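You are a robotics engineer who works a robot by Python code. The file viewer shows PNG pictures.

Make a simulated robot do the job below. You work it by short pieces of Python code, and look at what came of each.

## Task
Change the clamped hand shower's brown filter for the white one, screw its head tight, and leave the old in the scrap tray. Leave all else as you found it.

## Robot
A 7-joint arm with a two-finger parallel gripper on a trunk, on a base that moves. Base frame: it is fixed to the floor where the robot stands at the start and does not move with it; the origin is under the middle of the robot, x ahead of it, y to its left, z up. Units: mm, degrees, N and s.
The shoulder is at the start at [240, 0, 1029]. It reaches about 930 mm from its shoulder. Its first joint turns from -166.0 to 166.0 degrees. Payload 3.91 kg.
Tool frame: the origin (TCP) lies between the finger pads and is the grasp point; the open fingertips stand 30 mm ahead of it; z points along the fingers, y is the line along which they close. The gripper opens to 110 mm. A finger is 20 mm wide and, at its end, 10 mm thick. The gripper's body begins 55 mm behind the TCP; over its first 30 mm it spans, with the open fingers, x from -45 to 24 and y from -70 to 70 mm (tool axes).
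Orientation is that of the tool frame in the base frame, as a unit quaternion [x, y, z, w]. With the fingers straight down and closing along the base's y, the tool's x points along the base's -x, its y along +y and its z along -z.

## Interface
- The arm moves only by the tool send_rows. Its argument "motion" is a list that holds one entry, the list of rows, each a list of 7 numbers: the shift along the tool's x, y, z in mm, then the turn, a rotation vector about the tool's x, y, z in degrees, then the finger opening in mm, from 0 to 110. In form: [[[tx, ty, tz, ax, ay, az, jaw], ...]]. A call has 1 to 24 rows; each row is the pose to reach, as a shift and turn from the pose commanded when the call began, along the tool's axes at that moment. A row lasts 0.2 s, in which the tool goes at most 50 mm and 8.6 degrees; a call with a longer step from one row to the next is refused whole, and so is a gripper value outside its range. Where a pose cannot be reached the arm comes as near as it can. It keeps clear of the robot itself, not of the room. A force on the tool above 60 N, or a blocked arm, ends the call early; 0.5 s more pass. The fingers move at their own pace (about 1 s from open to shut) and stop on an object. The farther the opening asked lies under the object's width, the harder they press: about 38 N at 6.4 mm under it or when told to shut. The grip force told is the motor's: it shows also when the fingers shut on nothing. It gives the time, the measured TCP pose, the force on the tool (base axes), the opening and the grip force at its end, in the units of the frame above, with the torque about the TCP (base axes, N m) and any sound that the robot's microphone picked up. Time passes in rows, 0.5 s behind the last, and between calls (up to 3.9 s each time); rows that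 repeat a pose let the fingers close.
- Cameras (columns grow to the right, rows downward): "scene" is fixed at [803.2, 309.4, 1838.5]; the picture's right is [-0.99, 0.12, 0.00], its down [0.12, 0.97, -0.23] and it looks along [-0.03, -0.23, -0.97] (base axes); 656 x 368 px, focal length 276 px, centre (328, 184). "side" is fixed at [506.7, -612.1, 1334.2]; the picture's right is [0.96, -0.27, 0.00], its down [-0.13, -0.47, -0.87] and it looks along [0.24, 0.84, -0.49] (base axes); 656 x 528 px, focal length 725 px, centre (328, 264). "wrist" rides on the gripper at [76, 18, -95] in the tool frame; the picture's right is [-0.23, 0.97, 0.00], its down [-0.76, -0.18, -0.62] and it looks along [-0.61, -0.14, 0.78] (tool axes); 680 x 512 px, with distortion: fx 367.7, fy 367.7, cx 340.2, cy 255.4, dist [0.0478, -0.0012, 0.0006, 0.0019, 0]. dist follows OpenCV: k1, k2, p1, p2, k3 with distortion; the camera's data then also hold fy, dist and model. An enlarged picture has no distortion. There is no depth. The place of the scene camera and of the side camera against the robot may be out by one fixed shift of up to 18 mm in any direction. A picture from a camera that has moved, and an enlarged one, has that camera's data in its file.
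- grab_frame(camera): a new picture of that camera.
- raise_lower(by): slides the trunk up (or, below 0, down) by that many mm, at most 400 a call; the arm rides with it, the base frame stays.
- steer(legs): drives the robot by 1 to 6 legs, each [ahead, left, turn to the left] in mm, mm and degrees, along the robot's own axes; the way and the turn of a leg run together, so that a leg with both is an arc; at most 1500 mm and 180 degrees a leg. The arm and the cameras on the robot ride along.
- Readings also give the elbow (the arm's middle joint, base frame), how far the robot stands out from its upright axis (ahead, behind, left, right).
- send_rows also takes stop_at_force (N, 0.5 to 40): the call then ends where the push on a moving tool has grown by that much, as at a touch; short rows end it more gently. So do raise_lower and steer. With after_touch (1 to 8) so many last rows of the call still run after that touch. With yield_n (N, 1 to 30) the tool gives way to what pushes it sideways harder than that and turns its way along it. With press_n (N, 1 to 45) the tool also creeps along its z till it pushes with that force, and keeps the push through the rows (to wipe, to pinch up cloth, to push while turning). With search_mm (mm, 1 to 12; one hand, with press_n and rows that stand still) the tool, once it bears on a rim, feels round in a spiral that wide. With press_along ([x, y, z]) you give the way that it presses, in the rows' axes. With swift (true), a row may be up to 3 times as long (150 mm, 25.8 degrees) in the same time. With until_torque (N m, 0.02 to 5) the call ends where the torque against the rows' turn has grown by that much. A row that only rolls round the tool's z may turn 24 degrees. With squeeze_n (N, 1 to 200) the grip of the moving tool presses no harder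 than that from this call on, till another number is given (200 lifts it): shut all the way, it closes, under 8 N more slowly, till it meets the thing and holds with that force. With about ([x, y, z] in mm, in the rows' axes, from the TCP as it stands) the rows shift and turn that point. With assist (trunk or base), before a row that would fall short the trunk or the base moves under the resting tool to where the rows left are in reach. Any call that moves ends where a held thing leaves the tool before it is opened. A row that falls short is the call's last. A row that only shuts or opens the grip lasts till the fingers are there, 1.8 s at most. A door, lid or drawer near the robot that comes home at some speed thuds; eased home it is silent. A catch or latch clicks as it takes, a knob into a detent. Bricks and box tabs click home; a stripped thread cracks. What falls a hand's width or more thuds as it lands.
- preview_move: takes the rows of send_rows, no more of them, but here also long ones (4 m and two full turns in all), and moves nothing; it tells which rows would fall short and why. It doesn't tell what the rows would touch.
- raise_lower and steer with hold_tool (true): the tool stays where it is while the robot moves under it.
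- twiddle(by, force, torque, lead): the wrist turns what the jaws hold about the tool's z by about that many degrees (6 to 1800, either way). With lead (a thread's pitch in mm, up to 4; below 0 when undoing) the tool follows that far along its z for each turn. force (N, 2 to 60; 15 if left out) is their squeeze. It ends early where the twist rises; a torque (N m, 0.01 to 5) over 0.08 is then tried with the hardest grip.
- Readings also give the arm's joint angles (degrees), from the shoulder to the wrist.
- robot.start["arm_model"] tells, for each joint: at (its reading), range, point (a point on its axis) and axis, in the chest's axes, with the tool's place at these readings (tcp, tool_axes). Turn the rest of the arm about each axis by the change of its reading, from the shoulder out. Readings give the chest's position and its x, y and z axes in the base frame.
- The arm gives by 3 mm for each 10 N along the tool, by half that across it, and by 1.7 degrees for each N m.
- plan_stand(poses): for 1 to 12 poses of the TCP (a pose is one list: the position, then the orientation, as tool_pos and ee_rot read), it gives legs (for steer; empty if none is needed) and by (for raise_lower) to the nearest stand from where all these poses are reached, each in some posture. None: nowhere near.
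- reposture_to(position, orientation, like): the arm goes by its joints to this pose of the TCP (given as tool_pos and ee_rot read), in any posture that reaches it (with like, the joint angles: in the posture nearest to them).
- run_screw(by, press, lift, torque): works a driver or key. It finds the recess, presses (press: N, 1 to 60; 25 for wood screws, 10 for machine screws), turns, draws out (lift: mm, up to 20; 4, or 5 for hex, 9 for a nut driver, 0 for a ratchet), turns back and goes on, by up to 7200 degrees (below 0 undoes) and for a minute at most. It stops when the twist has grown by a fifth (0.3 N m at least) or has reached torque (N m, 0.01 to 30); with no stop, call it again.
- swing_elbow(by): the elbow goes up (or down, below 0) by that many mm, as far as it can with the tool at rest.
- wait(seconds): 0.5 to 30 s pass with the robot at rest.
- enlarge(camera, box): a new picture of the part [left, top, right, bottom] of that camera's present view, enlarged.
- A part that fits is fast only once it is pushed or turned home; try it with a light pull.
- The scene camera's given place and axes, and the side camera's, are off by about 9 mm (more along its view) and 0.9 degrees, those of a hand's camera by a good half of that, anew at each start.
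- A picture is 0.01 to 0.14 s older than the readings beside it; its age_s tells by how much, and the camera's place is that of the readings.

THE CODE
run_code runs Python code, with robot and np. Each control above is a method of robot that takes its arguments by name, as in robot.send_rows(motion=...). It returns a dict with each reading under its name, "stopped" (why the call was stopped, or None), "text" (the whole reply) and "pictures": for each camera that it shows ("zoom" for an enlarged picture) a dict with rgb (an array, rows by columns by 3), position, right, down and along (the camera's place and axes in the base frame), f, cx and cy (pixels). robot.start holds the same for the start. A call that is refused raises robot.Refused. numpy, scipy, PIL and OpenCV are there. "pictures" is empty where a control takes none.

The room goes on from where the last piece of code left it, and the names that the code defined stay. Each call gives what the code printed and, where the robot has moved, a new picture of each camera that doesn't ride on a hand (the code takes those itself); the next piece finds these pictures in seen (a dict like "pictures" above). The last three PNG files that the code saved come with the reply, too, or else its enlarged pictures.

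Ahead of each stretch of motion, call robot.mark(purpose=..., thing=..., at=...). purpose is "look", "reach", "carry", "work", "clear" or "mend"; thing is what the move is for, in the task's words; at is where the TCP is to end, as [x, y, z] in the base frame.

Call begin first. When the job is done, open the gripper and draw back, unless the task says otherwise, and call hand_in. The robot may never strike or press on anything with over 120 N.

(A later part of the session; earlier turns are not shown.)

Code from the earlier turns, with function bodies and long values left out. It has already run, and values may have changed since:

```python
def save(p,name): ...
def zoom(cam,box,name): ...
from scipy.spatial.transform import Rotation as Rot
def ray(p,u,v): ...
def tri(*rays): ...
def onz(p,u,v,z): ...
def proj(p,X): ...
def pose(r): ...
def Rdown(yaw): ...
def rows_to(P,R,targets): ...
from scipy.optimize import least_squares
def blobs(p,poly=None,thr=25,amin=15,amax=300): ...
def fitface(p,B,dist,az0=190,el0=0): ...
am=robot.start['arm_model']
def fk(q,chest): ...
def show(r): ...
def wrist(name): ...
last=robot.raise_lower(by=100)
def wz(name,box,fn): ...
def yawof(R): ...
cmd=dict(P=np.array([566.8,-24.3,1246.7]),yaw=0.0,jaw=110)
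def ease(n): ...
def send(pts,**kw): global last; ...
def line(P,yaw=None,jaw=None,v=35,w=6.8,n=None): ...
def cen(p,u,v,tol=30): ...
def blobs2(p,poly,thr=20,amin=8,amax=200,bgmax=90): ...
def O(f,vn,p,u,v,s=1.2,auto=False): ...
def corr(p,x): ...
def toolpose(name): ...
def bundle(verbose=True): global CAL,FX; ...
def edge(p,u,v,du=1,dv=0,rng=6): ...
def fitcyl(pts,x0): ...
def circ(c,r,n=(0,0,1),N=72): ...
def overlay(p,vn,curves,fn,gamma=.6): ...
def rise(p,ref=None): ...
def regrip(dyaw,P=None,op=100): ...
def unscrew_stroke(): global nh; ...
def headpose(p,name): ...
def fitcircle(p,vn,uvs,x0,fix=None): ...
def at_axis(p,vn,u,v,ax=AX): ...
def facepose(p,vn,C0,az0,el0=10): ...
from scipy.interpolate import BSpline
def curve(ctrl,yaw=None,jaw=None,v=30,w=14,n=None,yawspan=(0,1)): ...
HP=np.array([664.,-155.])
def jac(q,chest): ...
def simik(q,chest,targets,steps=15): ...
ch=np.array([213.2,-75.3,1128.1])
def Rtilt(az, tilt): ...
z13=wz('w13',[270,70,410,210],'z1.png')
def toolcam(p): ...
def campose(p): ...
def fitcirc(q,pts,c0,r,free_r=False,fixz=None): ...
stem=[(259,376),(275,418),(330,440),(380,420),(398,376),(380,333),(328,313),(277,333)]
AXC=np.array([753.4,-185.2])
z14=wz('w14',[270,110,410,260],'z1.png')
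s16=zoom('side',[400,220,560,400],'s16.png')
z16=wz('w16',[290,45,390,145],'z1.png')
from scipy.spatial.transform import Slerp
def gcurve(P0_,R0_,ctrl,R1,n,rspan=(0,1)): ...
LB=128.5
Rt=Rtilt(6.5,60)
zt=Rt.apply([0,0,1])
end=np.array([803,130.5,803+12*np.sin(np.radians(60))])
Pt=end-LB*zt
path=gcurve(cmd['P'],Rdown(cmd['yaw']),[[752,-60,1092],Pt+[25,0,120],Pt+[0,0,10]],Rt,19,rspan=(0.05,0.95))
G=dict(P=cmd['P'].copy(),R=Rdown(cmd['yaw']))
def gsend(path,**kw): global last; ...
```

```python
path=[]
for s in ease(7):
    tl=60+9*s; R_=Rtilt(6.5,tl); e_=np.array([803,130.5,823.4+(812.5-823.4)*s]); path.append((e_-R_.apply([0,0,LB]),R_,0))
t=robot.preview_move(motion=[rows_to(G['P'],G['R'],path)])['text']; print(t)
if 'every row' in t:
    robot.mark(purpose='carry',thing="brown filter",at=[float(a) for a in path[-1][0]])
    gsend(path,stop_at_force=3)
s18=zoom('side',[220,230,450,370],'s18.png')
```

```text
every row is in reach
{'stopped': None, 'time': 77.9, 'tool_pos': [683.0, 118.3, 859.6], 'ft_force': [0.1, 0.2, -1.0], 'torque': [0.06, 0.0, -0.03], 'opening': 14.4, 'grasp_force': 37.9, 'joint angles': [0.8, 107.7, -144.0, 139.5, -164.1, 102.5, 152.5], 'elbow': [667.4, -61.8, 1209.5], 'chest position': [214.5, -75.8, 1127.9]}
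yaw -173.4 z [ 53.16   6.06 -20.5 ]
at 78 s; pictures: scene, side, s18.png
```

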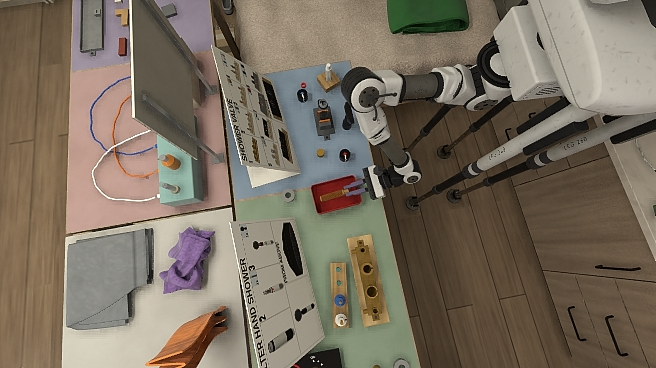

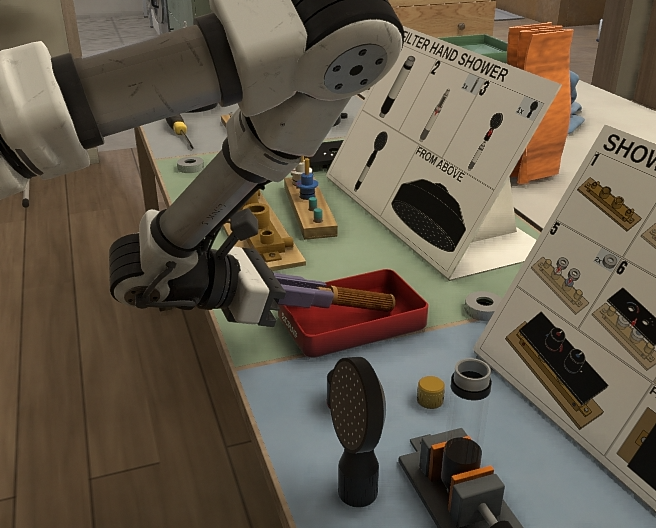

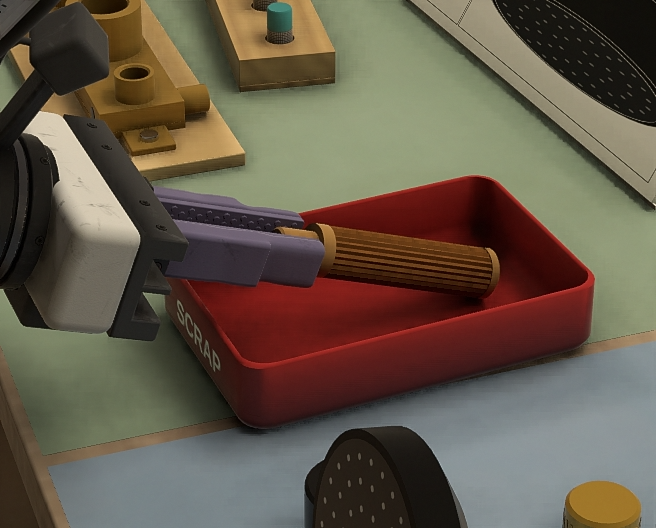

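```python
robot.mark(purpose='clear',thing="brown filter",at=[float(a) for a in G['P']])
gsend([(G['P'],G['R'],38)]); print(last['text'])
s19=zoom('side',[220,230,450,370],'s19.png')
WF=np.array([714.3,-355.0])
path=gcurve(G['P'],G['R'],[[685,112,1030],[708,-150,1040],[*WF,1035],[*WF,958]],Rdown(-90),24,rspan=(0.04,0.85))
o=simik(last['joint angles'],ch,path,steps=2)
for (q,pts),(p,r) in zip(o,path): print(q.round(0),'el',pts[3].round(0),'wr',pts[5].round(0),'tip',(p+r.apply([0,0,30])).round(0))
print(robot.preview_move(motion=[rows_to(G['P'],G['R'],[(p,r,38) for p,r in path])])['text'])
```

```text
{'stopped': None, 'time': 78.6, 'tool_pos': [682.6, 118.3, 859.7], 'ft_force': [-1.1, 0.6, -0.1], 'torque': [0.04, 0.0, -0.02], 'opening': 38.2, 'grasp_force': 0.1, 'joint angles': [0.8, 107.6, -144.0, 139.6, -164.1, 102.6, 152.5], 'elbow': [666.4, -60.4, 1208.2], 'chest position': [214.6, -75.8, 1127.9]}
yaw -173.32 z [ 53.14   6.22 -20.5 ]
time: 78.6
tool_pos: [682.6, 118.3, 859.7]
ee_rot: [0.823, 0.048, 0.566, -0.033]
ft_force: [-1.1, 0.6, -0.1]
mean force: [0.06, -0.03, -0.15]
torque: [0.04, 0.0, -0.02]
opening: 38.2
grasp_force: 0.1
joint angles: [0.8, 107.6, -144.0, 139.6, -164.1, 102.6, 152.5]
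elbow: [666.4, -60.4, 1208.2]
joints allow a turn about the tool's z of: [20.0, -320.0]
trunk travel left (down, up): [-643.0, 40.0]
robot x, y, heading: [73.5, -76.0, -0.0]
stands out: [664.0, 340.0, 340.0, 340.0]
chest position: [214.6, -75.8, 1127.9]
chest axes: [[1.0, 0.0, 0.0], [0.0, 1.0, 0.0], [0.0, 0.0, 1.0]]
[   2.  110. -143.  141. -163.  102.  152.] el [ 662.  -65. 1222.] wr [494.  95. 945.] tip [712. 120. 860.]
[   3.  113. -141.  143. -162.  100.  151.] el [ 657.  -71. 1241.] wr [495.  92. 962.] tip [712. 118. 876.]
[   5.  118. -139.  145. -160.   94.  148.] el [ 644.  -83. 1274.] wr [499.  84. 988.] tip [712. 117. 894.]
[   9.  125. -137.  148. -159.   86.  145.] el [ 623.  -98. 1314.] wr [ 504.   73. 1018.] tip [711. 113. 915.]
[  14.  134. -133.  151. -157.   76.  142.] el [ 589. -115. 1359.] wr [ 511.   59. 1051.] tip [711. 107. 937.]
[  20.  144. -130.  152. -157.   63.  139.] el [ 540. -130. 1405.] wr [ 520.   41. 1086.] tip [711.  96. 960.]
[  29.  154. -126.  153. -160.   47.  139.] el [ 479. -135. 1444.] wr [ 531.   18. 1120.] tip [711.  79. 982.]
[  41.  164. -121.  152. -169.   31.  142.] el [ 422. -131. 1468.] wr [ 544.  -11. 1150.] tip [712.  55. 999.]
[  59.  168. -111.  150. -187.   19.  151.] el [ 386. -134. 1477.] wr [ 559.  -43. 1173.] tip [ 713.   25. 1009.]
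[  77.  164. -100.  148. -202.    8.  153.] el [ 371. -168. 1473.] wr [ 576.  -77. 1189.] tip [ 714.   -7. 1012.]
[  85.  157.  -96.  144. -209.   -3.  148.] el [ 361. -213. 1459.] wr [ 593. -110. 1201.] tip [ 715.  -41. 1012.]
[  88.  151.  -95.  140. -213.  -15.  142.] el [ 354. -251. 1442.] wr [ 610. -141. 1211.] tip [ 715.  -75. 1012.]
[  90.  146.  -95.  135. -216.  -25.  136.] el [ 349. -279. 1425.] wr [ 628. -171. 1220.] tip [ 715. -110. 1011.]
[  90.  142.  -96.  130. -218.  -34.  129.] el [ 349. -298. 1411.] wr [ 645. -199. 1228.] tip [ 715. -145. 1010.]
[  89.  140.  -98.  125. -220.  -43.  122.] el [ 352. -310. 1401.] wr [ 661. -224. 1234.] tip [ 715. -179. 1010.]
[  88.  138. -100.  121. -222.  -50.  116.] el [ 357. -318. 1392.] wr [ 676. -247. 1238.] tip [ 715. -213. 1009.]
[  86.  137. -103.  117. -224.  -55.  110.] el [ 363. -324. 1386.] wr [ 690. -269. 1240.] tip [ 714. -245. 1008.]
[  85.  136. -105.  113. -226.  -60.  104.] el [ 371. -329. 1380.] wr [ 702. -287. 1240.] tip [ 713. -276. 1006.]
[  83.  134. -108.  110. -229.  -64.  100.] el [ 379. -333. 1373.] wr [ 713. -304. 1235.] tip [ 713. -304. 1000.]
[  83.  133. -110.  108. -231.  -64.   98.] el [ 380. -343. 1363.] wr [ 713. -326. 1224.] tip [ 713. -326.  989.]
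[  83.  131. -112.  106. -232.  -63.   96.] el [ 382. -351. 1352.] wr [ 714. -342. 1208.] tip [ 714. -342.  973.]
[  82.  129. -114.  106. -234.  -62.   96.] el [ 386. -357. 1342.] wr [ 714. -351. 1191.] tip [ 714. -351.  956.]
[  81.  127. -115.  106. -236.  -61.   97.] el [ 390. -362. 1335.] wr [ 714. -354. 1175.] tip [ 714. -354.  940.]
[  81.  126. -116.  106. -237.  -60.   97.] el [ 393. -365. 1329.] wr [ 714. -355. 1163.] tip [ 714. -355.  928.]
would fall short: row 4, 5, 6, 7, 8, 9, 10, 11, 12, 13, 14, 15, 16, 17, 18, 19, 20, 21, 22, 23, 24 (row 4: joint 4, 5 at its end (1 is at the shoulder); short by 12.0 mm and 2.0 degrees; another posture of the arm reaches the last pose; with assist the robot looks for a place from which the rows are in reach)
at 79 s; pictures: scene, side, s19.png
```

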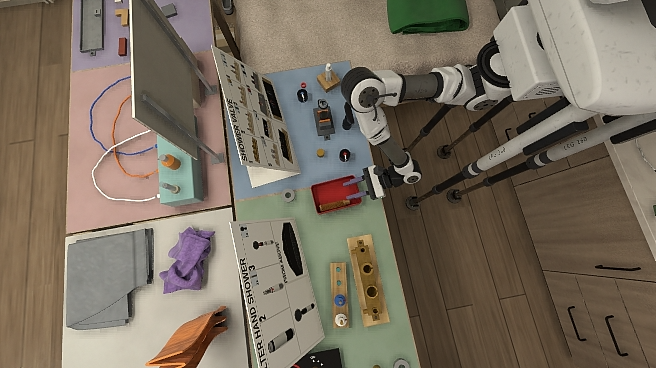

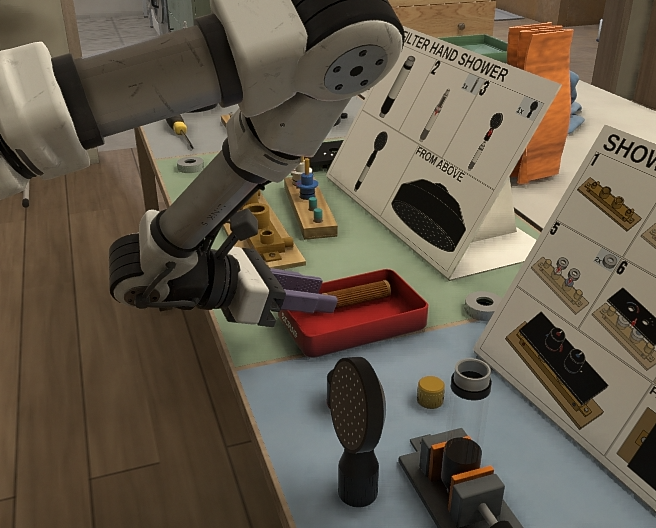

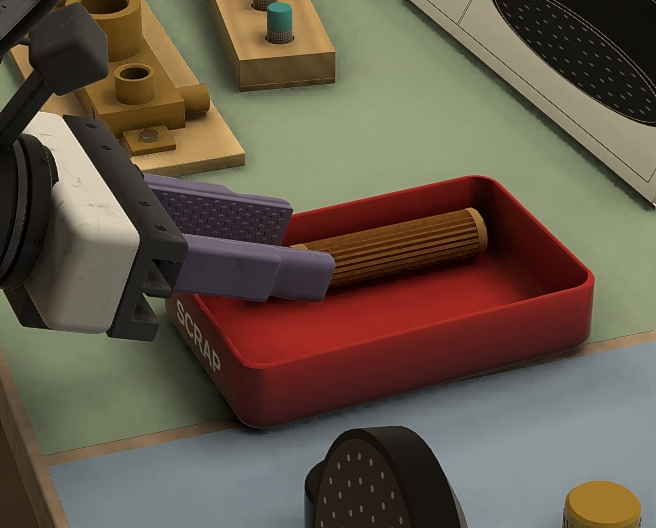

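```python
lo,hi=np.array(am['range']).T
def mkpath(ctrl,yaw1,n,tspan,yspan):
    base=gcurve(G['P'],G['R'],ctrl,G['R'],n)
    tt=np.arange(1,n+1)/n; out=[]
    for (p,_),t in zip(base,tt):
        a=np.clip((t-tspan[0])/(tspan[1]-tspan[0]),0,1); b=np.clip((t-yspan[0])/(yspan[1]-yspan[0]),0,1)
        a=.6*a+.4*(3*a*a-2*a**3); b=.6*b+.4*(3*b*b-2*b**3)
        out.append((p,Rtilt(6.5,69*(1-a))*Rot.from_euler('z',-(yaw1+173.5)*b,degrees=True)))
    return out
cands={'A':mkpath([[745,122,930],[775,60,1030],[735,-170,1035],[*WF,1030],[*WF,958]],-90,24,(0,.5),(.3,.95)),
       'B':mkpath([[720,122,930],[745,60,1030],[725,-170,1035],[*WF,1030],[*WF,958]],-90,24,(0,.5),(.3,.95)),
       'C':mkpath([[770,122,900],[800,40,1010],[750,-170,1040],[*WF,1030],[*WF,958]],-90,24,(0,.45),(.3,.95))}
for k,path in cands.items():
    o=simik(last['joint angles'],ch,path,steps=2)
    print(k,robot.preview_move(motion=[rows_to(G['P'],G['R'],[(p,r,38) for p,r in path])])['text'])
    for (q,pts),(p,r) in list(zip(o,path))[1::2]: print(q.round(0),'el',pts[3].round(0),'wr',pts[5].round(0),'tip',(p+r.apply([0,0,30])).round(0),'cam',(p+r.apply([105,25,-105])).round(0))
```

```text
A every row is in reach
[   7.  117. -137.  140. -156.   86.  148.] el [ 647.  -94. 1266.] wr [526.  98. 984.] tip [728. 121. 866.] cam [ 667.   88. 1025.]
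[  15.  129. -128.  138. -140.   63.  137.] el [ 605. -127. 1335.] wr [ 577.   97. 1053.] tip [750. 117. 896.] cam [ 723.   89. 1065.]
[  22.  142. -125.  131. -111.   39.  113.] el [ 544. -136. 1400.] wr [ 638.   88. 1131.] tip [770. 103. 937.] cam [ 783.   79. 1108.]
[  33.  147. -118.  123.  -67.   36.   65.] el [ 507. -164. 1420.] wr [ 693.   54. 1199.] tip [777.  63. 979.] cam [ 829.   49. 1143.]
[  47.  141. -109.  117.  -52.   51.   34.] el [ 498. -224. 1401.] wr [ 731.   -6. 1231.] tip [768.  -2. 999.] cam [ 853.    5. 1149.]
[  56.  136. -105.  114.  -49.   63.   11.] el [ 485. -268. 1382.] wr [ 752.  -72. 1238.] tip [ 752.  -72. 1003.] cam [ 856.  -42. 1138.]
[  67.  134. -102.  115.  -51.   65.   -8.] el [ 448. -307. 1371.] wr [ 741. -141. 1239.] tip [ 741. -141. 1004.] cam [ 836.  -90. 1139.]
[  76.  130. -100.  114.  -55.   68.  -28.] el [ 414. -339. 1355.] wr [ 731. -209. 1239.] tip [ 731. -209. 1004.] cam [ 812. -137. 1139.]
[ 82. 126. -99. 111. -58.  71. -47.] el [ 388. -363. 1334.] wr [ 724. -271. 1237.] tip [ 724. -271. 1002.] cam [ 788. -184. 1137.]
[ 86. 122. -99. 107. -61.  73. -63.] el [ 372. -382. 1311.] wr [ 718. -322. 1224.] tip [ 718. -322.  989.] cam [ 764. -225. 1124.]
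[  86.  117. -102.  106.  -66.   72.  -74.] el [ 369. -396. 1287.] wr [ 715. -350. 1192.] tip [ 715. -350.  957.] cam [ 745. -247. 1092.]
[  86.  115. -105.  106.  -69.   71.  -77.] el [ 372. -402. 1271.] wr [ 714. -355. 1163.] tip [ 714. -355.  928.] cam [ 739. -250. 1063.]
B every row is in reach
[   7.  117. -137.  141. -155.   87.  148.] el [ 647.  -93. 1267.] wr [520.  97. 987.] tip [722. 121. 870.] cam [ 661.   88. 1028.]
[  16.  129. -127.  141. -139.   65.  138.] el [ 601. -129. 1340.] wr [ 562.   96. 1060.] tip [736. 116. 903.] cam [ 708.   88. 1071.]
[  25.  144. -121.  135. -110.   40.  115.] el [ 531. -142. 1409.] wr [ 615.   83. 1139.] tip [747.  99. 945.] cam [ 760.   75. 1116.]
[  38.  149. -114.  128.  -67.   35.   67.] el [ 487. -170. 1431.] wr [ 666.   46. 1203.] tip [749.  56. 984.] cam [ 802.   42. 1148.]
[  52.  142. -104.  122.  -53.   51.   35.] el [ 480. -234. 1407.] wr [ 707.  -13. 1232.] tip [ 743.   -9. 1000.] cam [ 828.   -2. 1150.]
[  60.  136. -102.  117.  -50.   63.   13.] el [ 470. -279. 1383.] wr [ 733.  -78. 1238.] tip [ 733.  -78. 1003.] cam [ 837.  -48. 1138.]
[ 70. 133. -99. 117. -53.  66.  -7.] el [ 436. -317. 1368.] wr [ 728. -146. 1239.] tip [ 728. -146. 1004.] cam [ 822.  -95. 1139.]
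[ 78. 128. -97. 115. -56.  69. -27.] el [ 405. -347. 1348.] wr [ 723. -212. 1238.] tip [ 723. -213. 1003.] cam [ 804. -141. 1138.]
[ 83. 124. -97. 111. -59.  73. -46.] el [ 382. -370. 1326.] wr [ 719. -273. 1237.] tip [ 719. -273. 1002.] cam [ 783. -186. 1137.]
[ 86. 120. -98. 107. -63.  75. -63.] el [ 369. -387. 1303.] wr [ 716. -324. 1223.] tip [ 716. -324.  988.] cam [ 762. -226. 1123.]
[  87.  116. -101.  106.  -67.   74.  -74.] el [ 367. -400. 1278.] wr [ 715. -350. 1191.] tip [ 715. -350.  956.] cam [ 745. -247. 1091.]
[  86.  113. -103.  106.  -70.   72.  -76.] el [ 370. -406. 1263.] wr [ 714. -355. 1163.] tip [ 714. -355.  928.] cam [ 739. -250. 1063.]
C every row is in reach
[   7.  116. -138.  139. -156.   84.  147.] el [ 648.  -96. 1263.] wr [536.  98. 979.] tip [736. 120. 857.] cam [ 678.   88. 1017.]
[  15.  127. -131.  134. -140.   58.  135.] el [ 611. -127. 1327.] wr [ 601.   96. 1042.] tip [767. 115. 876.] cam [ 748.   88. 1046.]
[  18.  139. -132.  125. -104.   34.  105.] el [ 562. -127. 1386.] wr [ 676.   82. 1114.] tip [793.  96. 910.] cam [ 819.   73. 1080.]
[  29.  141. -123.  116.  -61.   40.   56.] el [ 540. -168. 1394.] wr [ 736.   48. 1180.] tip [798.  55. 953.] cam [ 867.   43. 1111.]
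[  41.  137. -115.  109.  -49.   56.   28.] el [ 529. -218. 1380.] wr [ 774.   -8. 1217.] tip [788.  -7. 982.] cam [ 888.    2. 1123.]
[  52.  136. -110.  110.  -48.   62.    9.] el [ 498. -258. 1379.] wr [ 773.  -75. 1231.] tip [773. -75. 996.] cam [ 876.  -45. 1131.]
[  64.  135. -106.  112.  -49.   64.  -10.] el [ 459. -295. 1376.] wr [ 757. -144. 1239.] tip [ 757. -144. 1004.] cam [ 852.  -92. 1139.]
[  74.  132. -103.  111.  -52.   67.  -30.] el [ 423. -327. 1363.] wr [ 743. -210. 1241.] tip [ 743. -210. 1006.] cam [ 824. -139. 1141.]
[  81.  128. -101.  109.  -55.   70.  -49.] el [ 394. -353. 1345.] wr [ 730. -272. 1239.] tip [ 730. -272. 1004.] cam [ 794. -185. 1139.]
[  85.  124. -102.  107.  -59.   71.  -65.] el [ 376. -373. 1323.] wr [ 721. -323. 1225.] tip [ 720. -323.  990.] cam [ 766. -225. 1125.]
[  86.  120. -104.  106.  -64.   70.  -76.] el [ 372. -389. 1299.] wr [ 715. -350. 1192.] tip [ 715. -350.  957.] cam [ 745. -247. 1092.]
[  85.  117. -107.  106.  -67.   68.  -78.] el [ 376. -396. 1283.] wr [ 714. -355. 1163.] tip [ 714. -355.  928.] cam [ 739. -250. 1063.]
at 79 s; pictures: scene, side
```

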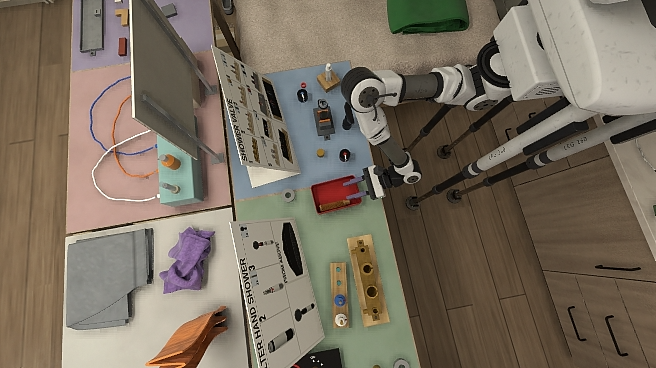

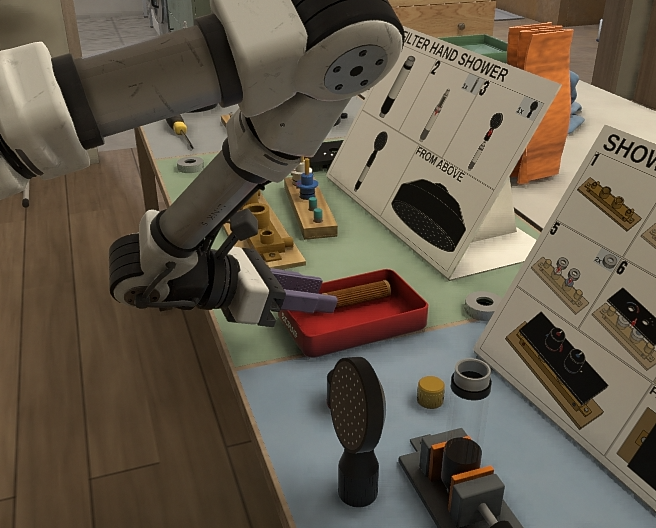

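```python
path=cands['B']
Rs=[G['R']]+[r for _,r in path]; Ps=[G['P']]+[p for p,_ in path]
print(max(np.degrees((a.inv()*b).magnitude()) for a,b in zip(Rs,Rs[1:])),max(np.linalg.norm(a-b) for a,b in zip(Ps,Ps[1:])))
robot.mark(purpose='reach',thing="white filter",at=[*WF,929])
gsend([(p,r,38) for p,r in path])
cmd.update(P=G['P'].copy(),yaw=-90.,jaw=38)
w20=wrist('w20'); print(campose(w20)[0])
z20=wz('w20',[270,70,410,210],'z1.png')
```

```text
7.55830415879081 34.64730677620405
{'stopped': None, 'time': 84.2, 'tool_pos': [714.9, -355.8, 960.0], 'ft_force': [0.2, 0.0, -0.5], 'torque': [0.0, -0.02, 0.01], 'opening': 38.2, 'grasp_force': 0.0, 'joint angles': [87.8, 92.3, -86.4, 105.8, -86.6, 92.9, -71.5], 'elbow': [364.3, -435.2, 1146.4], 'chest position': [214.6, -75.8, 1128.3]}
yaw -90.16 z [ -0.24   0.24 -57.3 ]
[ 716.36 -353.91  958.21]
at 84 s; pictures: scene, side, w20.png, z1.png
```

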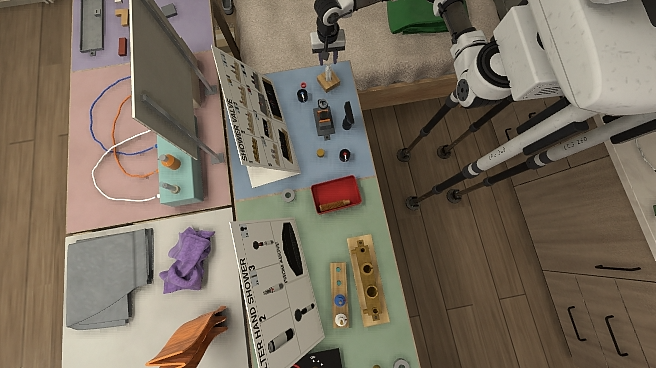

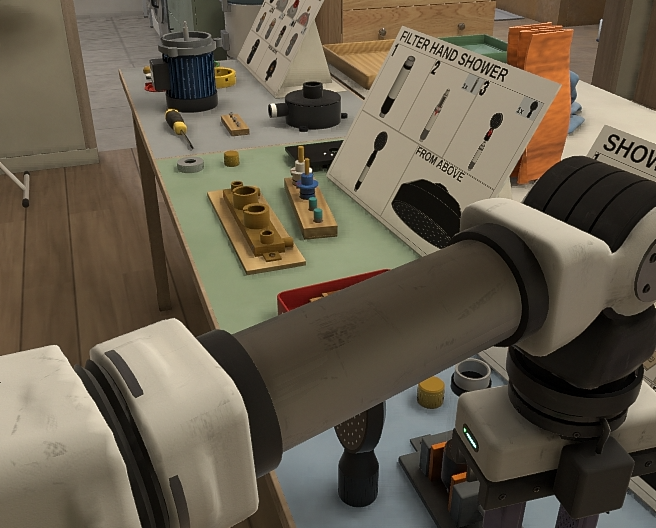

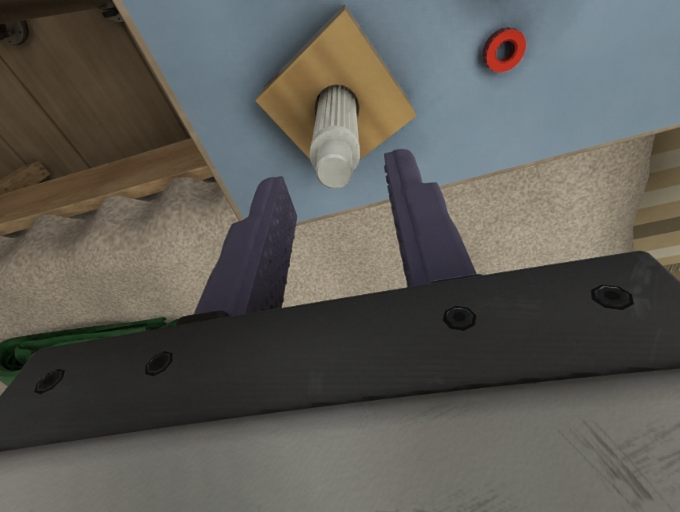

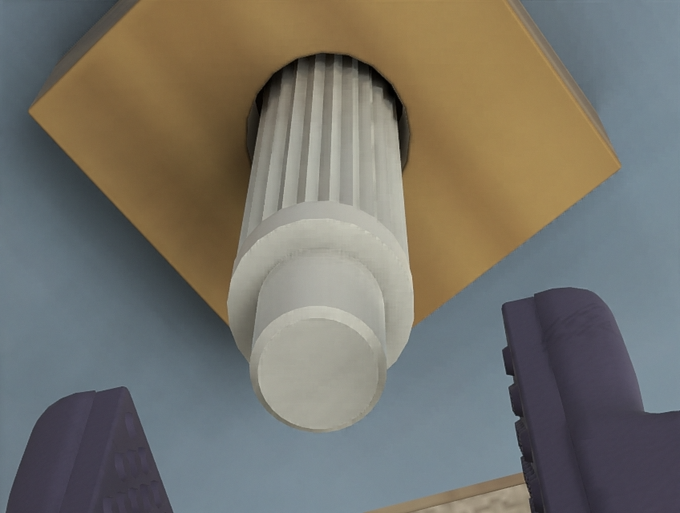

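```python
stemw=[(249,369),(267,413),(320,433),(368,413),(387,368),(368,326),(318,306),(268,326)]
print('white stem in tool r8',fitcirc(toolcam(z20),stemw,[0,0,42],8),'r7.86',fitcirc(toolcam(z20),stemw,[0,0,42],7.86))
print('brown pre r7.86',fitcirc(toolcam(z13),stem,[0,0,42],7.86))
top14=[(264,322),(283,365),(328,379),(375,358),(390,318),(370,280),(326,266),(282,283)]
top13=[(266,382),(285,424),(330,440),(378,420),(394,381),(375,341),(329,325),(284,342)]
top20=[(257,374),(276,415),(320,429),(364,412),(379,374),(362,335),(318,319),(274,336)]
for nm,p,t in (('pre brown',z13,top13),('grip brown',z14,top14),('pre white',z20,top20)): print(nm,fitcirc(toolcam(p),t,[0,0,30],7.1))
```

```text
white stem in tool r8 (array([-0.56, -1.89, 45.52]), 0.05) r7.86 (array([ 0.64, -1.56, 42.97]), 0.05)
brown pre r7.86 (array([ 0.45, -0.34, 41.04]), 0.04)
pre brown (array([ 0.61, -0.13, 39.28]), 0.06)
grip brown (array([-2.04, -1.05, 20.18]), 0.14)
pre white (array([-1.41, -2.07, 46.2 ]), 0.08)
at 84 s; pictures: none, as the robot has not moved
```

```python
WF2=WF+[-1.7,0]
robot.mark(purpose='reach',thing="white filter",at=[*WF2,930.5])
send(line([*WF2,930.5],v=9)+[(np.r_[WF2,930.5],cmd['yaw'],0)])
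w21=wrist('w21'); z21=wz('w21',[270,110,410,260],'z1.png')
if 12<last['opening']<17:
    robot.mark(purpose='carry',thing="white filter",at=[*AXC,1090])
    send(line([*WF2,975],v=9),stop_at_force=15)
    w22=wrist('w22')
```

```text
{'stopped': None, 'time': 86.3, 'tool_pos': [711.5, -353.5, 931.2], 'ft_force': [-0.7, 0.0, 0.5], 'torque': [0.05, -0.01, 0.0], 'opening': 14.6, 'grasp_force': 37.7, 'joint angles': [88.4, 90.5, -89.1, 106.8, -89.2, 90.7, -71.5], 'elbow': [359.3, -437.3, 1130.2], 'chest position': [214.6, -75.8, 1128.3]}
yaw -90.0 z [  0.     0.16 -57.3 ]
{'stopped': None, 'time': 88.4, 'tool_pos': [711.4, -356.0, 976.7], 'ft_force': [-0.3, 0.5, -0.2], 'torque': [0.01, -0.02, -0.01], 'opening': 14.6, 'grasp_force': 38.1, 'joint angles': [88.4, 93.7, -85.0, 106.1, -85.0, 93.7, -71.9], 'elbow': [360.9, -435.1, 1155.3], 'chest position': [214.5, -75.8, 1128.3]}
yaw -90.0 z [  0.     0.16 -57.3 ]
at 88 s; pictures: scene, side, w21.png, z1.png, w22.png
```

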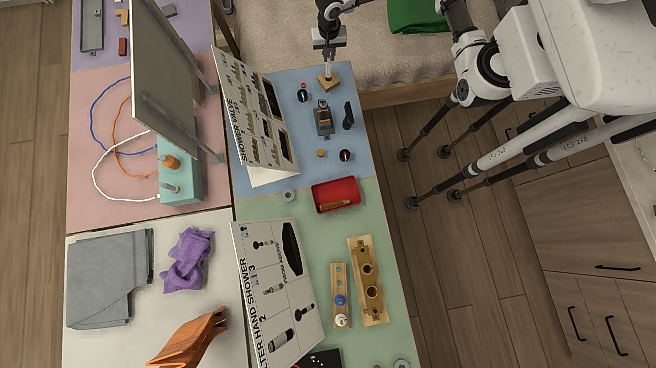

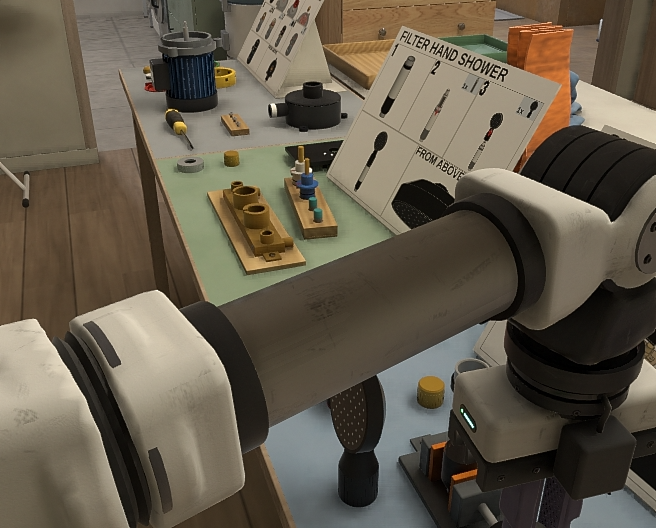

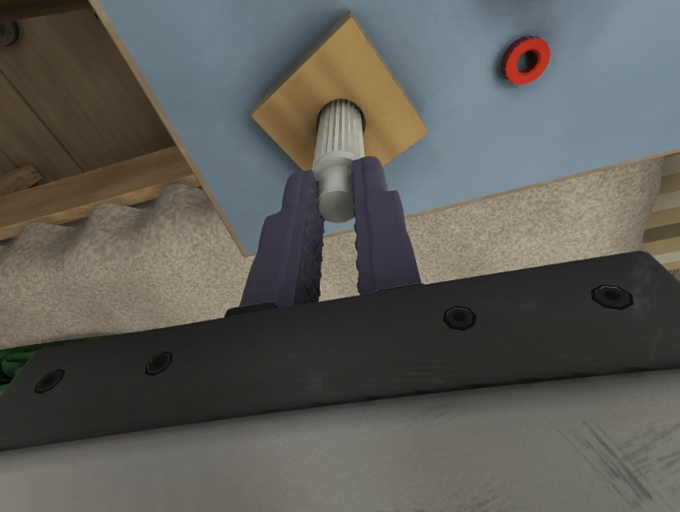

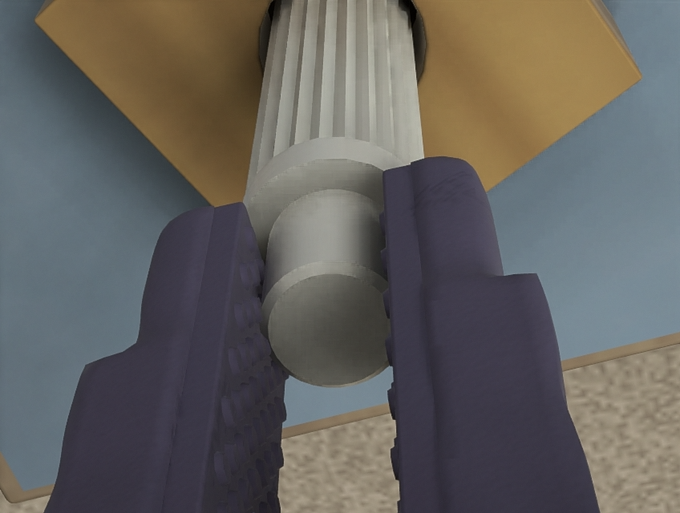

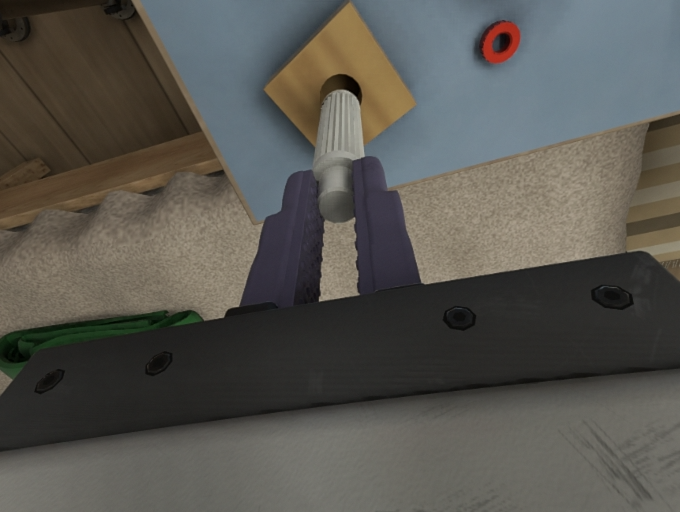

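```python
robot.mark(purpose='carry',thing="white filter",at=[*AXC,983])
send(curve([[714,-350,1105],[AXC[0]-4,AXC[1]-15,1110],[AXC[0]-.5,AXC[1]+.5,1086]],v=24))
w23=wrist('w23'); print(campose(w23)[0])
s23=zoom('side',[400,220,560,400],'s23.png')
s23b=zoom('side',[430,330,520,410],'s23b.png')
z23=wz('w23',[290,45,390,145],'z1.png')
```

```text
{'stopped': None, 'time': 91.2, 'tool_pos': [750.0, -185.1, 1086.4], 'ft_force': [0.5, 0.2, 0.8], 'torque': [0.03, 0.01, 0.01], 'opening': 14.6, 'grasp_force': 37.8, 'joint angles': [71.1, 106.7, -77.1, 108.1, -69.9, 96.5, -49.8], 'elbow': [455.7, -390.5, 1237.3], 'chest position': [214.6, -75.8, 1127.4]}
yaw -90.16 z [  0.     0.16 -57.3 ]
[ 752.55 -185.28 1086.06]
at 91 s; pictures: scene, side, s23.png, s23b.png, z1.png
```

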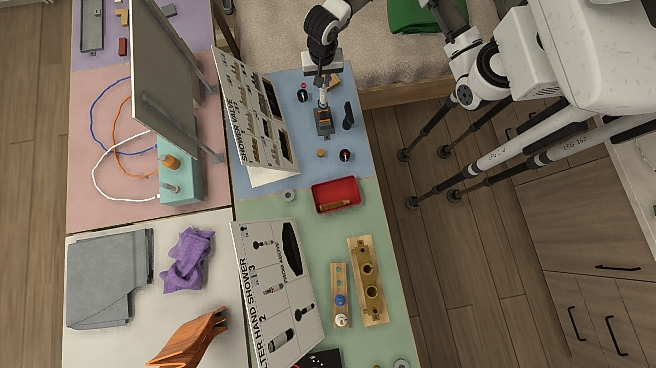

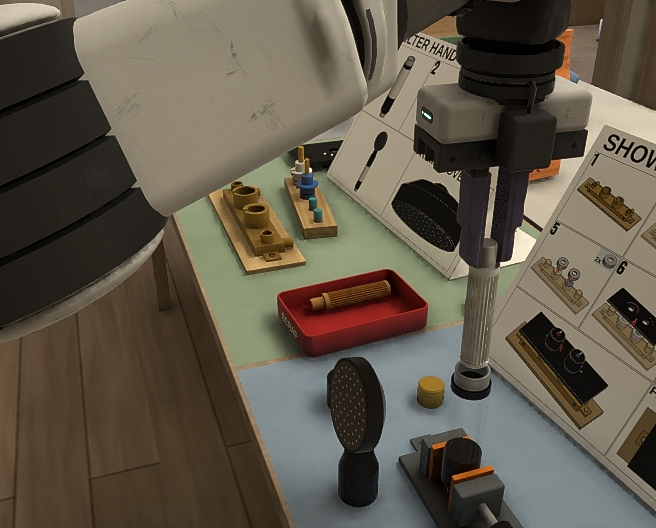

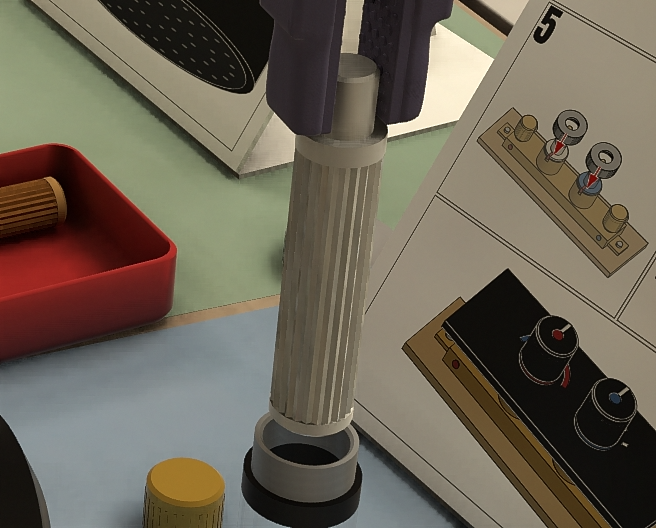

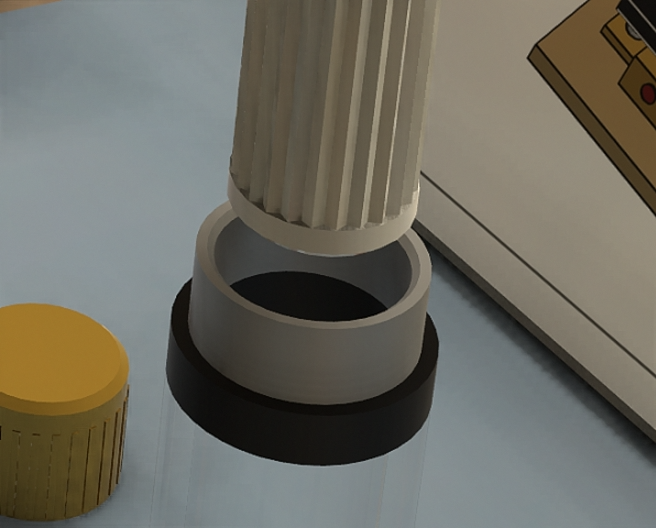

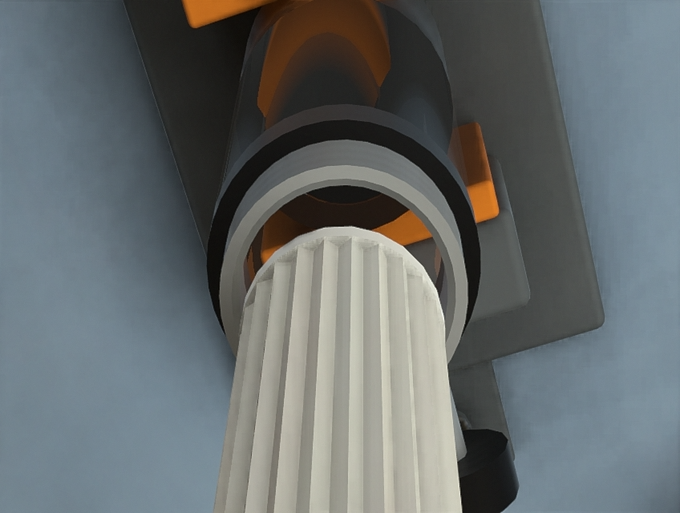

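```python
def refine(p,pts,c,rng=4):
    out=[]
    for u,v in pts:
        d=np.array([u-c[0],v-c[1]],float); d/=np.linalg.norm(d); out.append(edge(p,u,v,d[0],d[1],rng))
    return out
def fit2(sets,x0):
    # sets: (camera, points, dz); unknown centre, radius
    def res(x):
        r=[]
        for q,pts,dz in sets:
            for u,v in pts:
                o,d=ray(q,u,v); r.append(np.linalg.norm((o+d*(x[2]+dz-o[2])/d[2])[:2]-x[:2])-x[3])
        return r
    s=least_squares(res,x0); return s.x,round(float(np.sqrt(np.mean(s.fun**2))),2)
qw=corr(z23,CAL['wrist']); qs=corr(s23b,CAL['side'])
nw=refine(z23,[(219,300),(228,245),(262,197),(305,171),(345,166),(395,178),(440,214),(464,265),(465,320)],(343,295))
ns=refine(s23b,[(195,250),(206,220),(210,286),(255,317),(320,329),(385,316),(420,292),(431,268),(424,240)],(313,258))
fw=refine(z23,[(245,300),(260,268),(290,241),(338,227),(385,236),(420,262),(440,297)],(344,330))
fs_=refine(s23b,[(230,203),(247,227),(280,247),(325,256),(370,251),(400,236),(415,215)],(322,197))
N=fit2([(qw,nw,0),(qs,ns,0)],[753,-185,948,15]); Fb=fit2([(qw,fw,3.5),(qs,fs_,0)],[753,-185,957,12]); print(N,Fb,Fb[0]-N[0])
qw16=corr(z16,CAL['wrist']); qs16=corr(s16,CAL['side'])
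nw16=refine(z16,[(215,290),(224,237),(258,189),(300,164),(340,158),(390,170),(433,206),(456,256),(457,310)],(337,285))
fw16=refine(z16,[(238,288),(253,254),(283,226),(333,211),(380,221),(414,247),(436,288)],(338,315))
fs16=refine(s16,[(270,392),(277,402),(292,411),(313,415),(333,413),(346,406),(353,398)],(312,388),2)
N16=fit2([(qw16,nw16,0),(qs,ns,0)],[753,-185,948,15]); F16=fit2([(qw16,fw16,3.5),(qs16,fs16,0)],[753,-185,962,12]); print(N16,F16,F16[0]-N16[0])
print('top',at_axis(s23,'side',295,135),at_axis(s23,'side',387,139))
```

```text
(array([ 753.26, -185.13,  949.04,   14.7 ]), 0.58) (array([ 753.34, -185.31,  957.82,   11.4 ]), 0.33) [ 0.07 -0.18  8.77 -3.3 ]
(array([ 753.09, -184.3 ,  948.61,   14.79]), 0.26) (array([ 753.81, -182.46,  963.52,   11.66]), 0.09) [ 0.72  1.84 14.91 -3.13]
top [ 742.15 -178.42 1046.56] [ 762.71 -190.22 1048.6 ]
at 91 s; pictures: none, as the robot has not moved
```

```python
robot.mark(purpose='carry',thing="white filter",at=[753.2,-184.4,983])
Pin=cmd['P'].copy()+[0,0.3,0]
send([(np.r_[Pin[:2],1086-d],cmd['yaw'],0) for d in (2,4,6,8,10,12,15,19,24,29)],stop_at_force=3)
s24=zoom('side',[400,240,560,420],'s24.png')
w24=wrist('w24');z24=wz('w24',[290,45,390,145],'z1.png')
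```

```text
{'stopped': None, 'time': 93.6, 'tool_pos': [753.2, -183.3, 1057.0], 'ft_force': [-0.1, 0.8, -0.2], 'torque': [-0.01, 0.03, -0.03], 'opening': 14.6, 'grasp_force': 37.9, 'joint angles': [71.1, 104.8, -79.7, 109.9, -72.4, 94.3, -49.1], 'elbow': [456.9, -391.7, 1225.2], 'chest position': [214.6, -75.8, 1127.3]}
yaw -90.0 z [  0.     0.16 -57.3 ]
at 94 s; pictures: scene, side, s24.png, w24.png, z1.png
```

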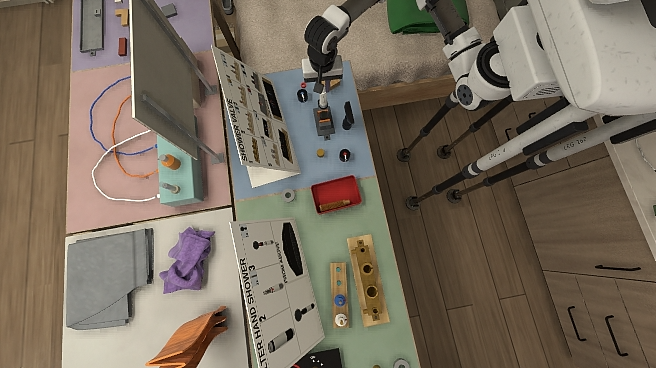

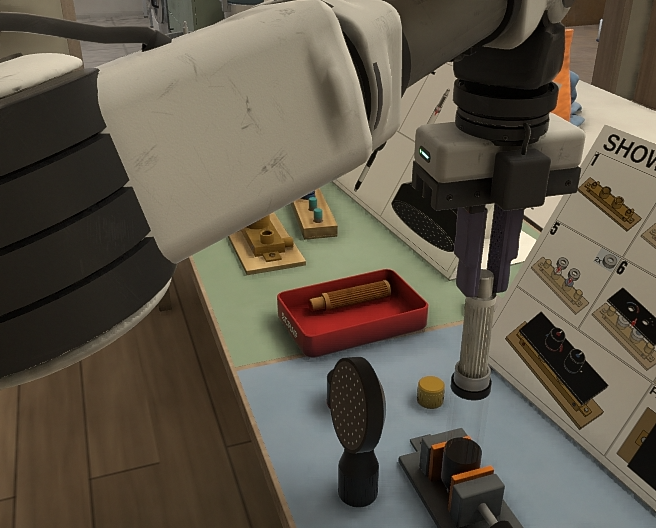

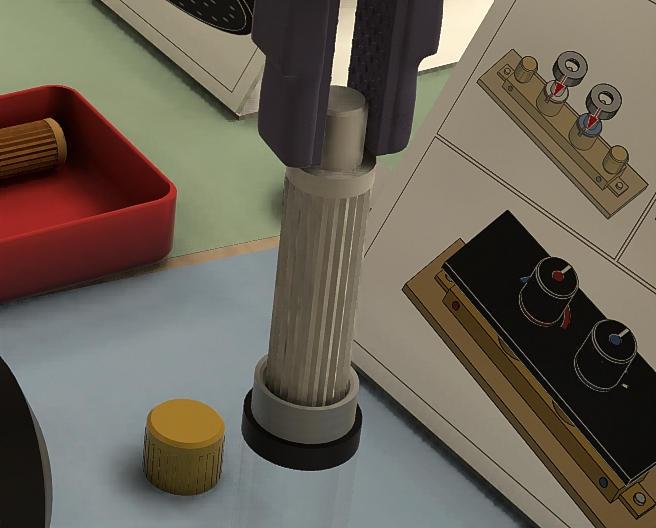

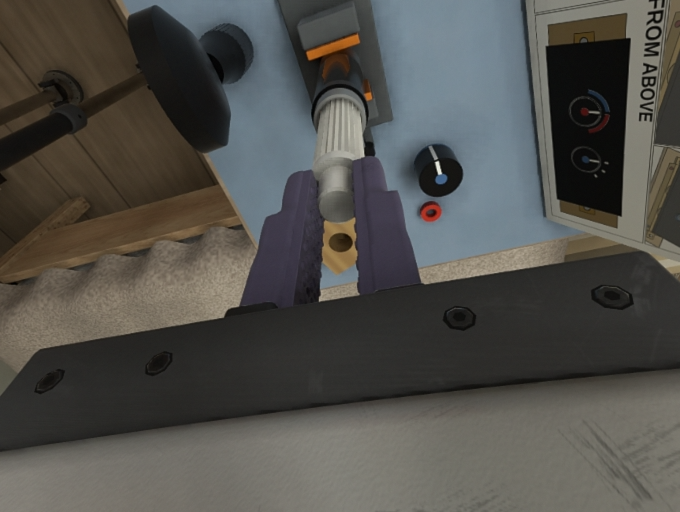

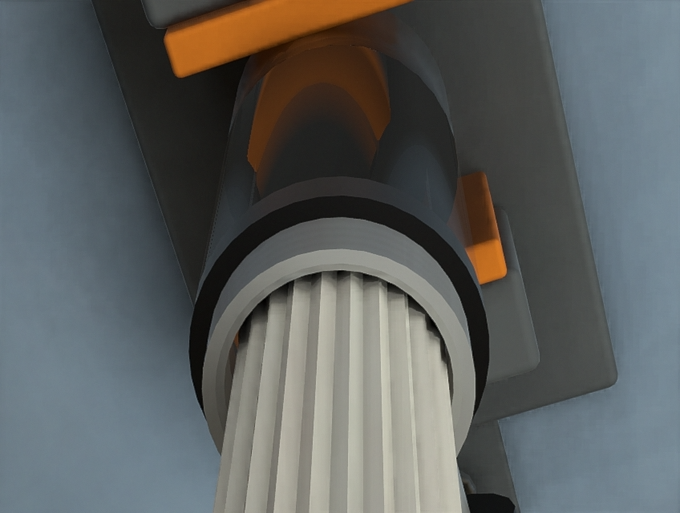

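```python
robot.mark(purpose='carry',thing="white filter",at=[753.2,-184.4,984])
zs=list(np.arange(1052,991,-5.))+[989,987,985.5,984,982.5,981,979.5]
send([(np.r_[Pin[:2],z],cmd['yaw'],0) for z in zs],stop_at_force=5)
print(last['text'])
s25=zoom('side',[420,290,530,410],'s25.png')
s25b=zoom('side',[390,365,560,528],'s25b.png')
w25=wrist('w25');z25=wz('w25',[270,110,410,260],'z1.png'); print(campose(w25)[0])
save(s25,'s25.png');save(s25b,'s25b.png')
```

```text
{'stopped': "stopped in row 20: the force on the tool changed by as much as was asked; the commanded pose now lies on the row's line, as far along as the tool got", 'time': 98.0, 'tool_pos': [751.9, -182.9, 985.2], 'ft_force': [0.5, -0.1, 0.8], 'torque': [0.0, 0.01, 0.02], 'opening': 14.6, 'grasp_force': 37.8, 'joint angles': [71.2, 100.0, -86.9, 113.0, -79.6, 88.8, -47.9], 'elbow': [460.3, -401.2, 1192.0], 'chest position': [214.5, -75.8, 1127.3]}
yaw -90.0 z [  0.     0.16 -57.3 ]
time: 98.0
tool_pos: [751.9, -182.9, 985.2]
ee_rot: [0.707, 0.707, 0.001, -0.001]
ft_force: [0.5, -0.1, 0.8]
torque: [0.0, 0.01, 0.02]
opening: 14.6
grasp_force: 37.8
joint angles: [71.2, 100.0, -86.9, 113.0, -79.6, 88.8, -47.9]
elbow: [460.3, -401.2, 1192.0]
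joints allow a turn about the tool's z of: [220.0, -120.0]
trunk travel left (down, up): [-642.0, 40.0]
robot x, y, heading: [73.5, -76.0, -0.0]
stands out: [734.0, 340.0, 340.0, 396.0]
chest position: [214.5, -75.8, 1127.3]
chest axes: [[1.0, 0.0, 0.0001], [0.0, 1.0, 0.0], [-0.0001, 0.0, 1.0]]
stopped in row 20: the force on the tool changed by as much as was asked; the commanded pose now lies on the row's line, as far along as the tool got
[ 753.9  -183.34  985.16]
at 98 s; pictures: scene, side, z1.png, s25.png, s25b.png
```

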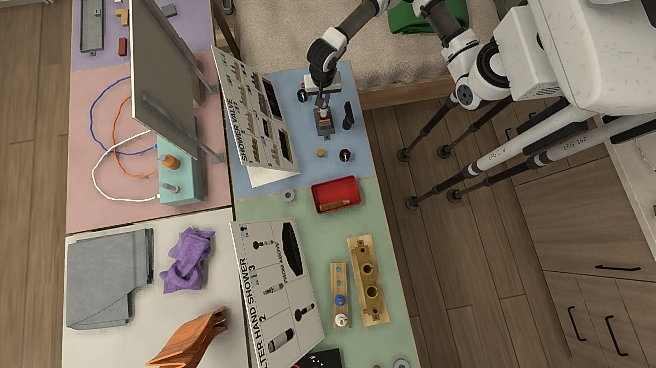

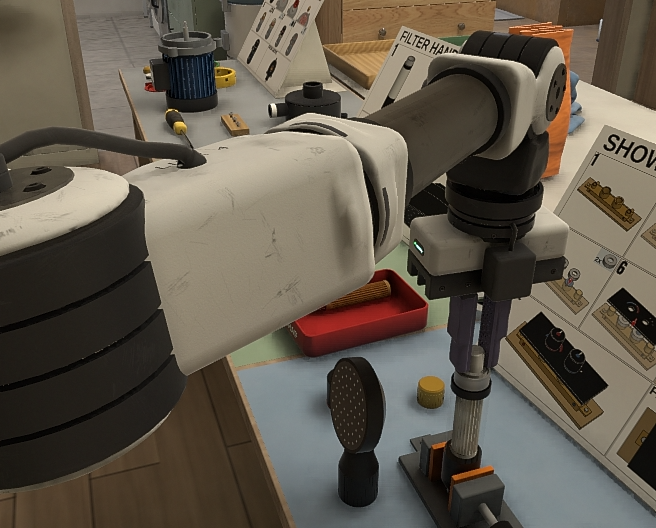

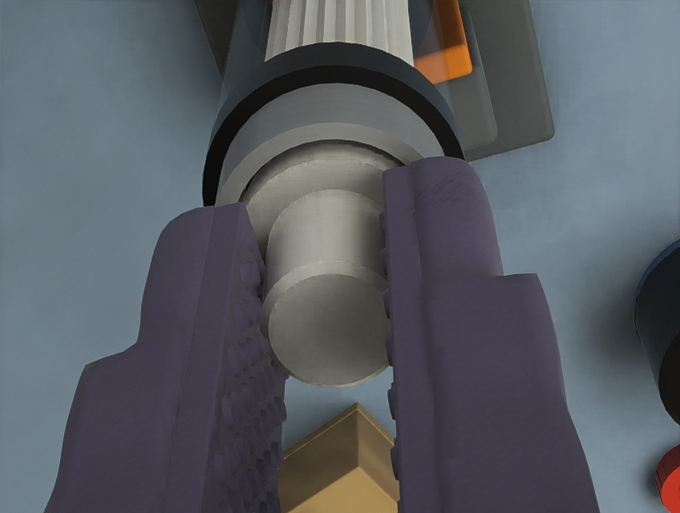

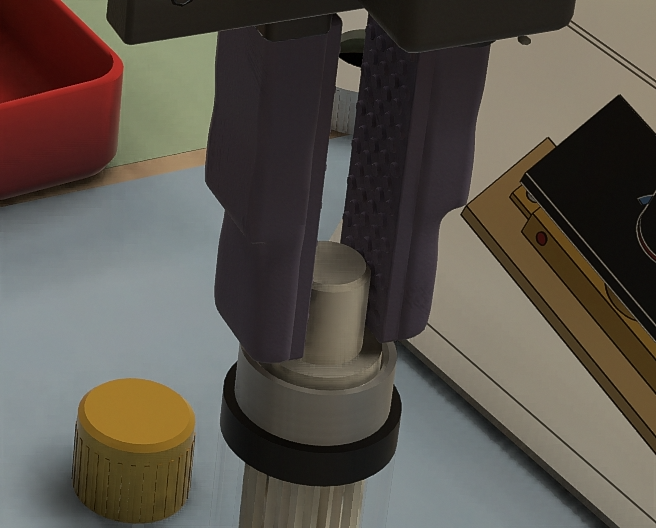

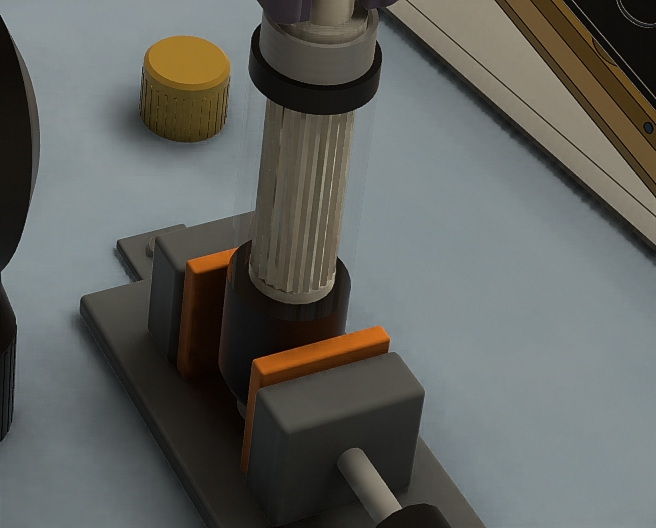

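```python
cmd.update(P=np.r_[Pin[:2],984.8],yaw=-90.)
robot.mark(purpose='clear',thing="white filter",at=[753,-184.4,1006])
send([(cmd['P'],cmd['yaw'],34)]+[(np.r_[Pin[:2],z],-90,45) for z in (992,1006)])
robot.mark(purpose='reach',thing="hand shower's head",at=[664,-155,911])
send(curve([[748,-183,1030],[*HP,1030],[*HP,988]],yaw=4.0,jaw=102,v=16,w=6.3))
w26=wrist('w26'); print(campose(w26)[0])
z26=wz('w26',[240,30,440,210],'z1.png')
s26=zoom('side',[420,290,530,410],'s26.png')
fp=facepose(z26,'wrist',[652.7,-155.4,907.6],184.6); print(fp)
```

```text
{'stopped': None, 'time': 99.5, 'tool_pos': [751.0, -183.5, 1005.6], 'ft_force': [0.0, -0.1, -0.6], 'torque': [0.0, 0.01, 0.0], 'opening': 45.3, 'grasp_force': 0.1, 'joint angles': [71.2, 101.4, -84.8, 112.4, -77.5, 90.2, -48.2], 'elbow': [458.2, -401.9, 1198.8], 'chest position': [214.5, -75.8, 1127.3]}
yaw -90.16 z [  0.08   0.24 -57.3 ]
{'stopped': None, 'time': 102.9, 'tool_pos': [662.9, -154.5, 988.8], 'ft_force': [0.3, 0.0, -0.3], 'torque': [-0.02, 0.0, -0.02], 'opening': 101.6, 'grasp_force': 0.0, 'joint angles': [78.1, 92.2, -79.4, 130.9, -81.4, 96.4, -130.7], 'elbow': [425.3, -420.9, 1149.5], 'chest position': [214.6, -75.8, 1127.3]}
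yaw 4.01 z [  0.11   0.12 -57.3 ]
[ 662.73 -154.56  987.22]
(array([ 652.18, -155.18,  906.99,  184.7 ,    9.96]), 60, np.float64(0.03179233778054011))
at 103 s; pictures: scene, side, w26.png, z1.png, s26.png
```

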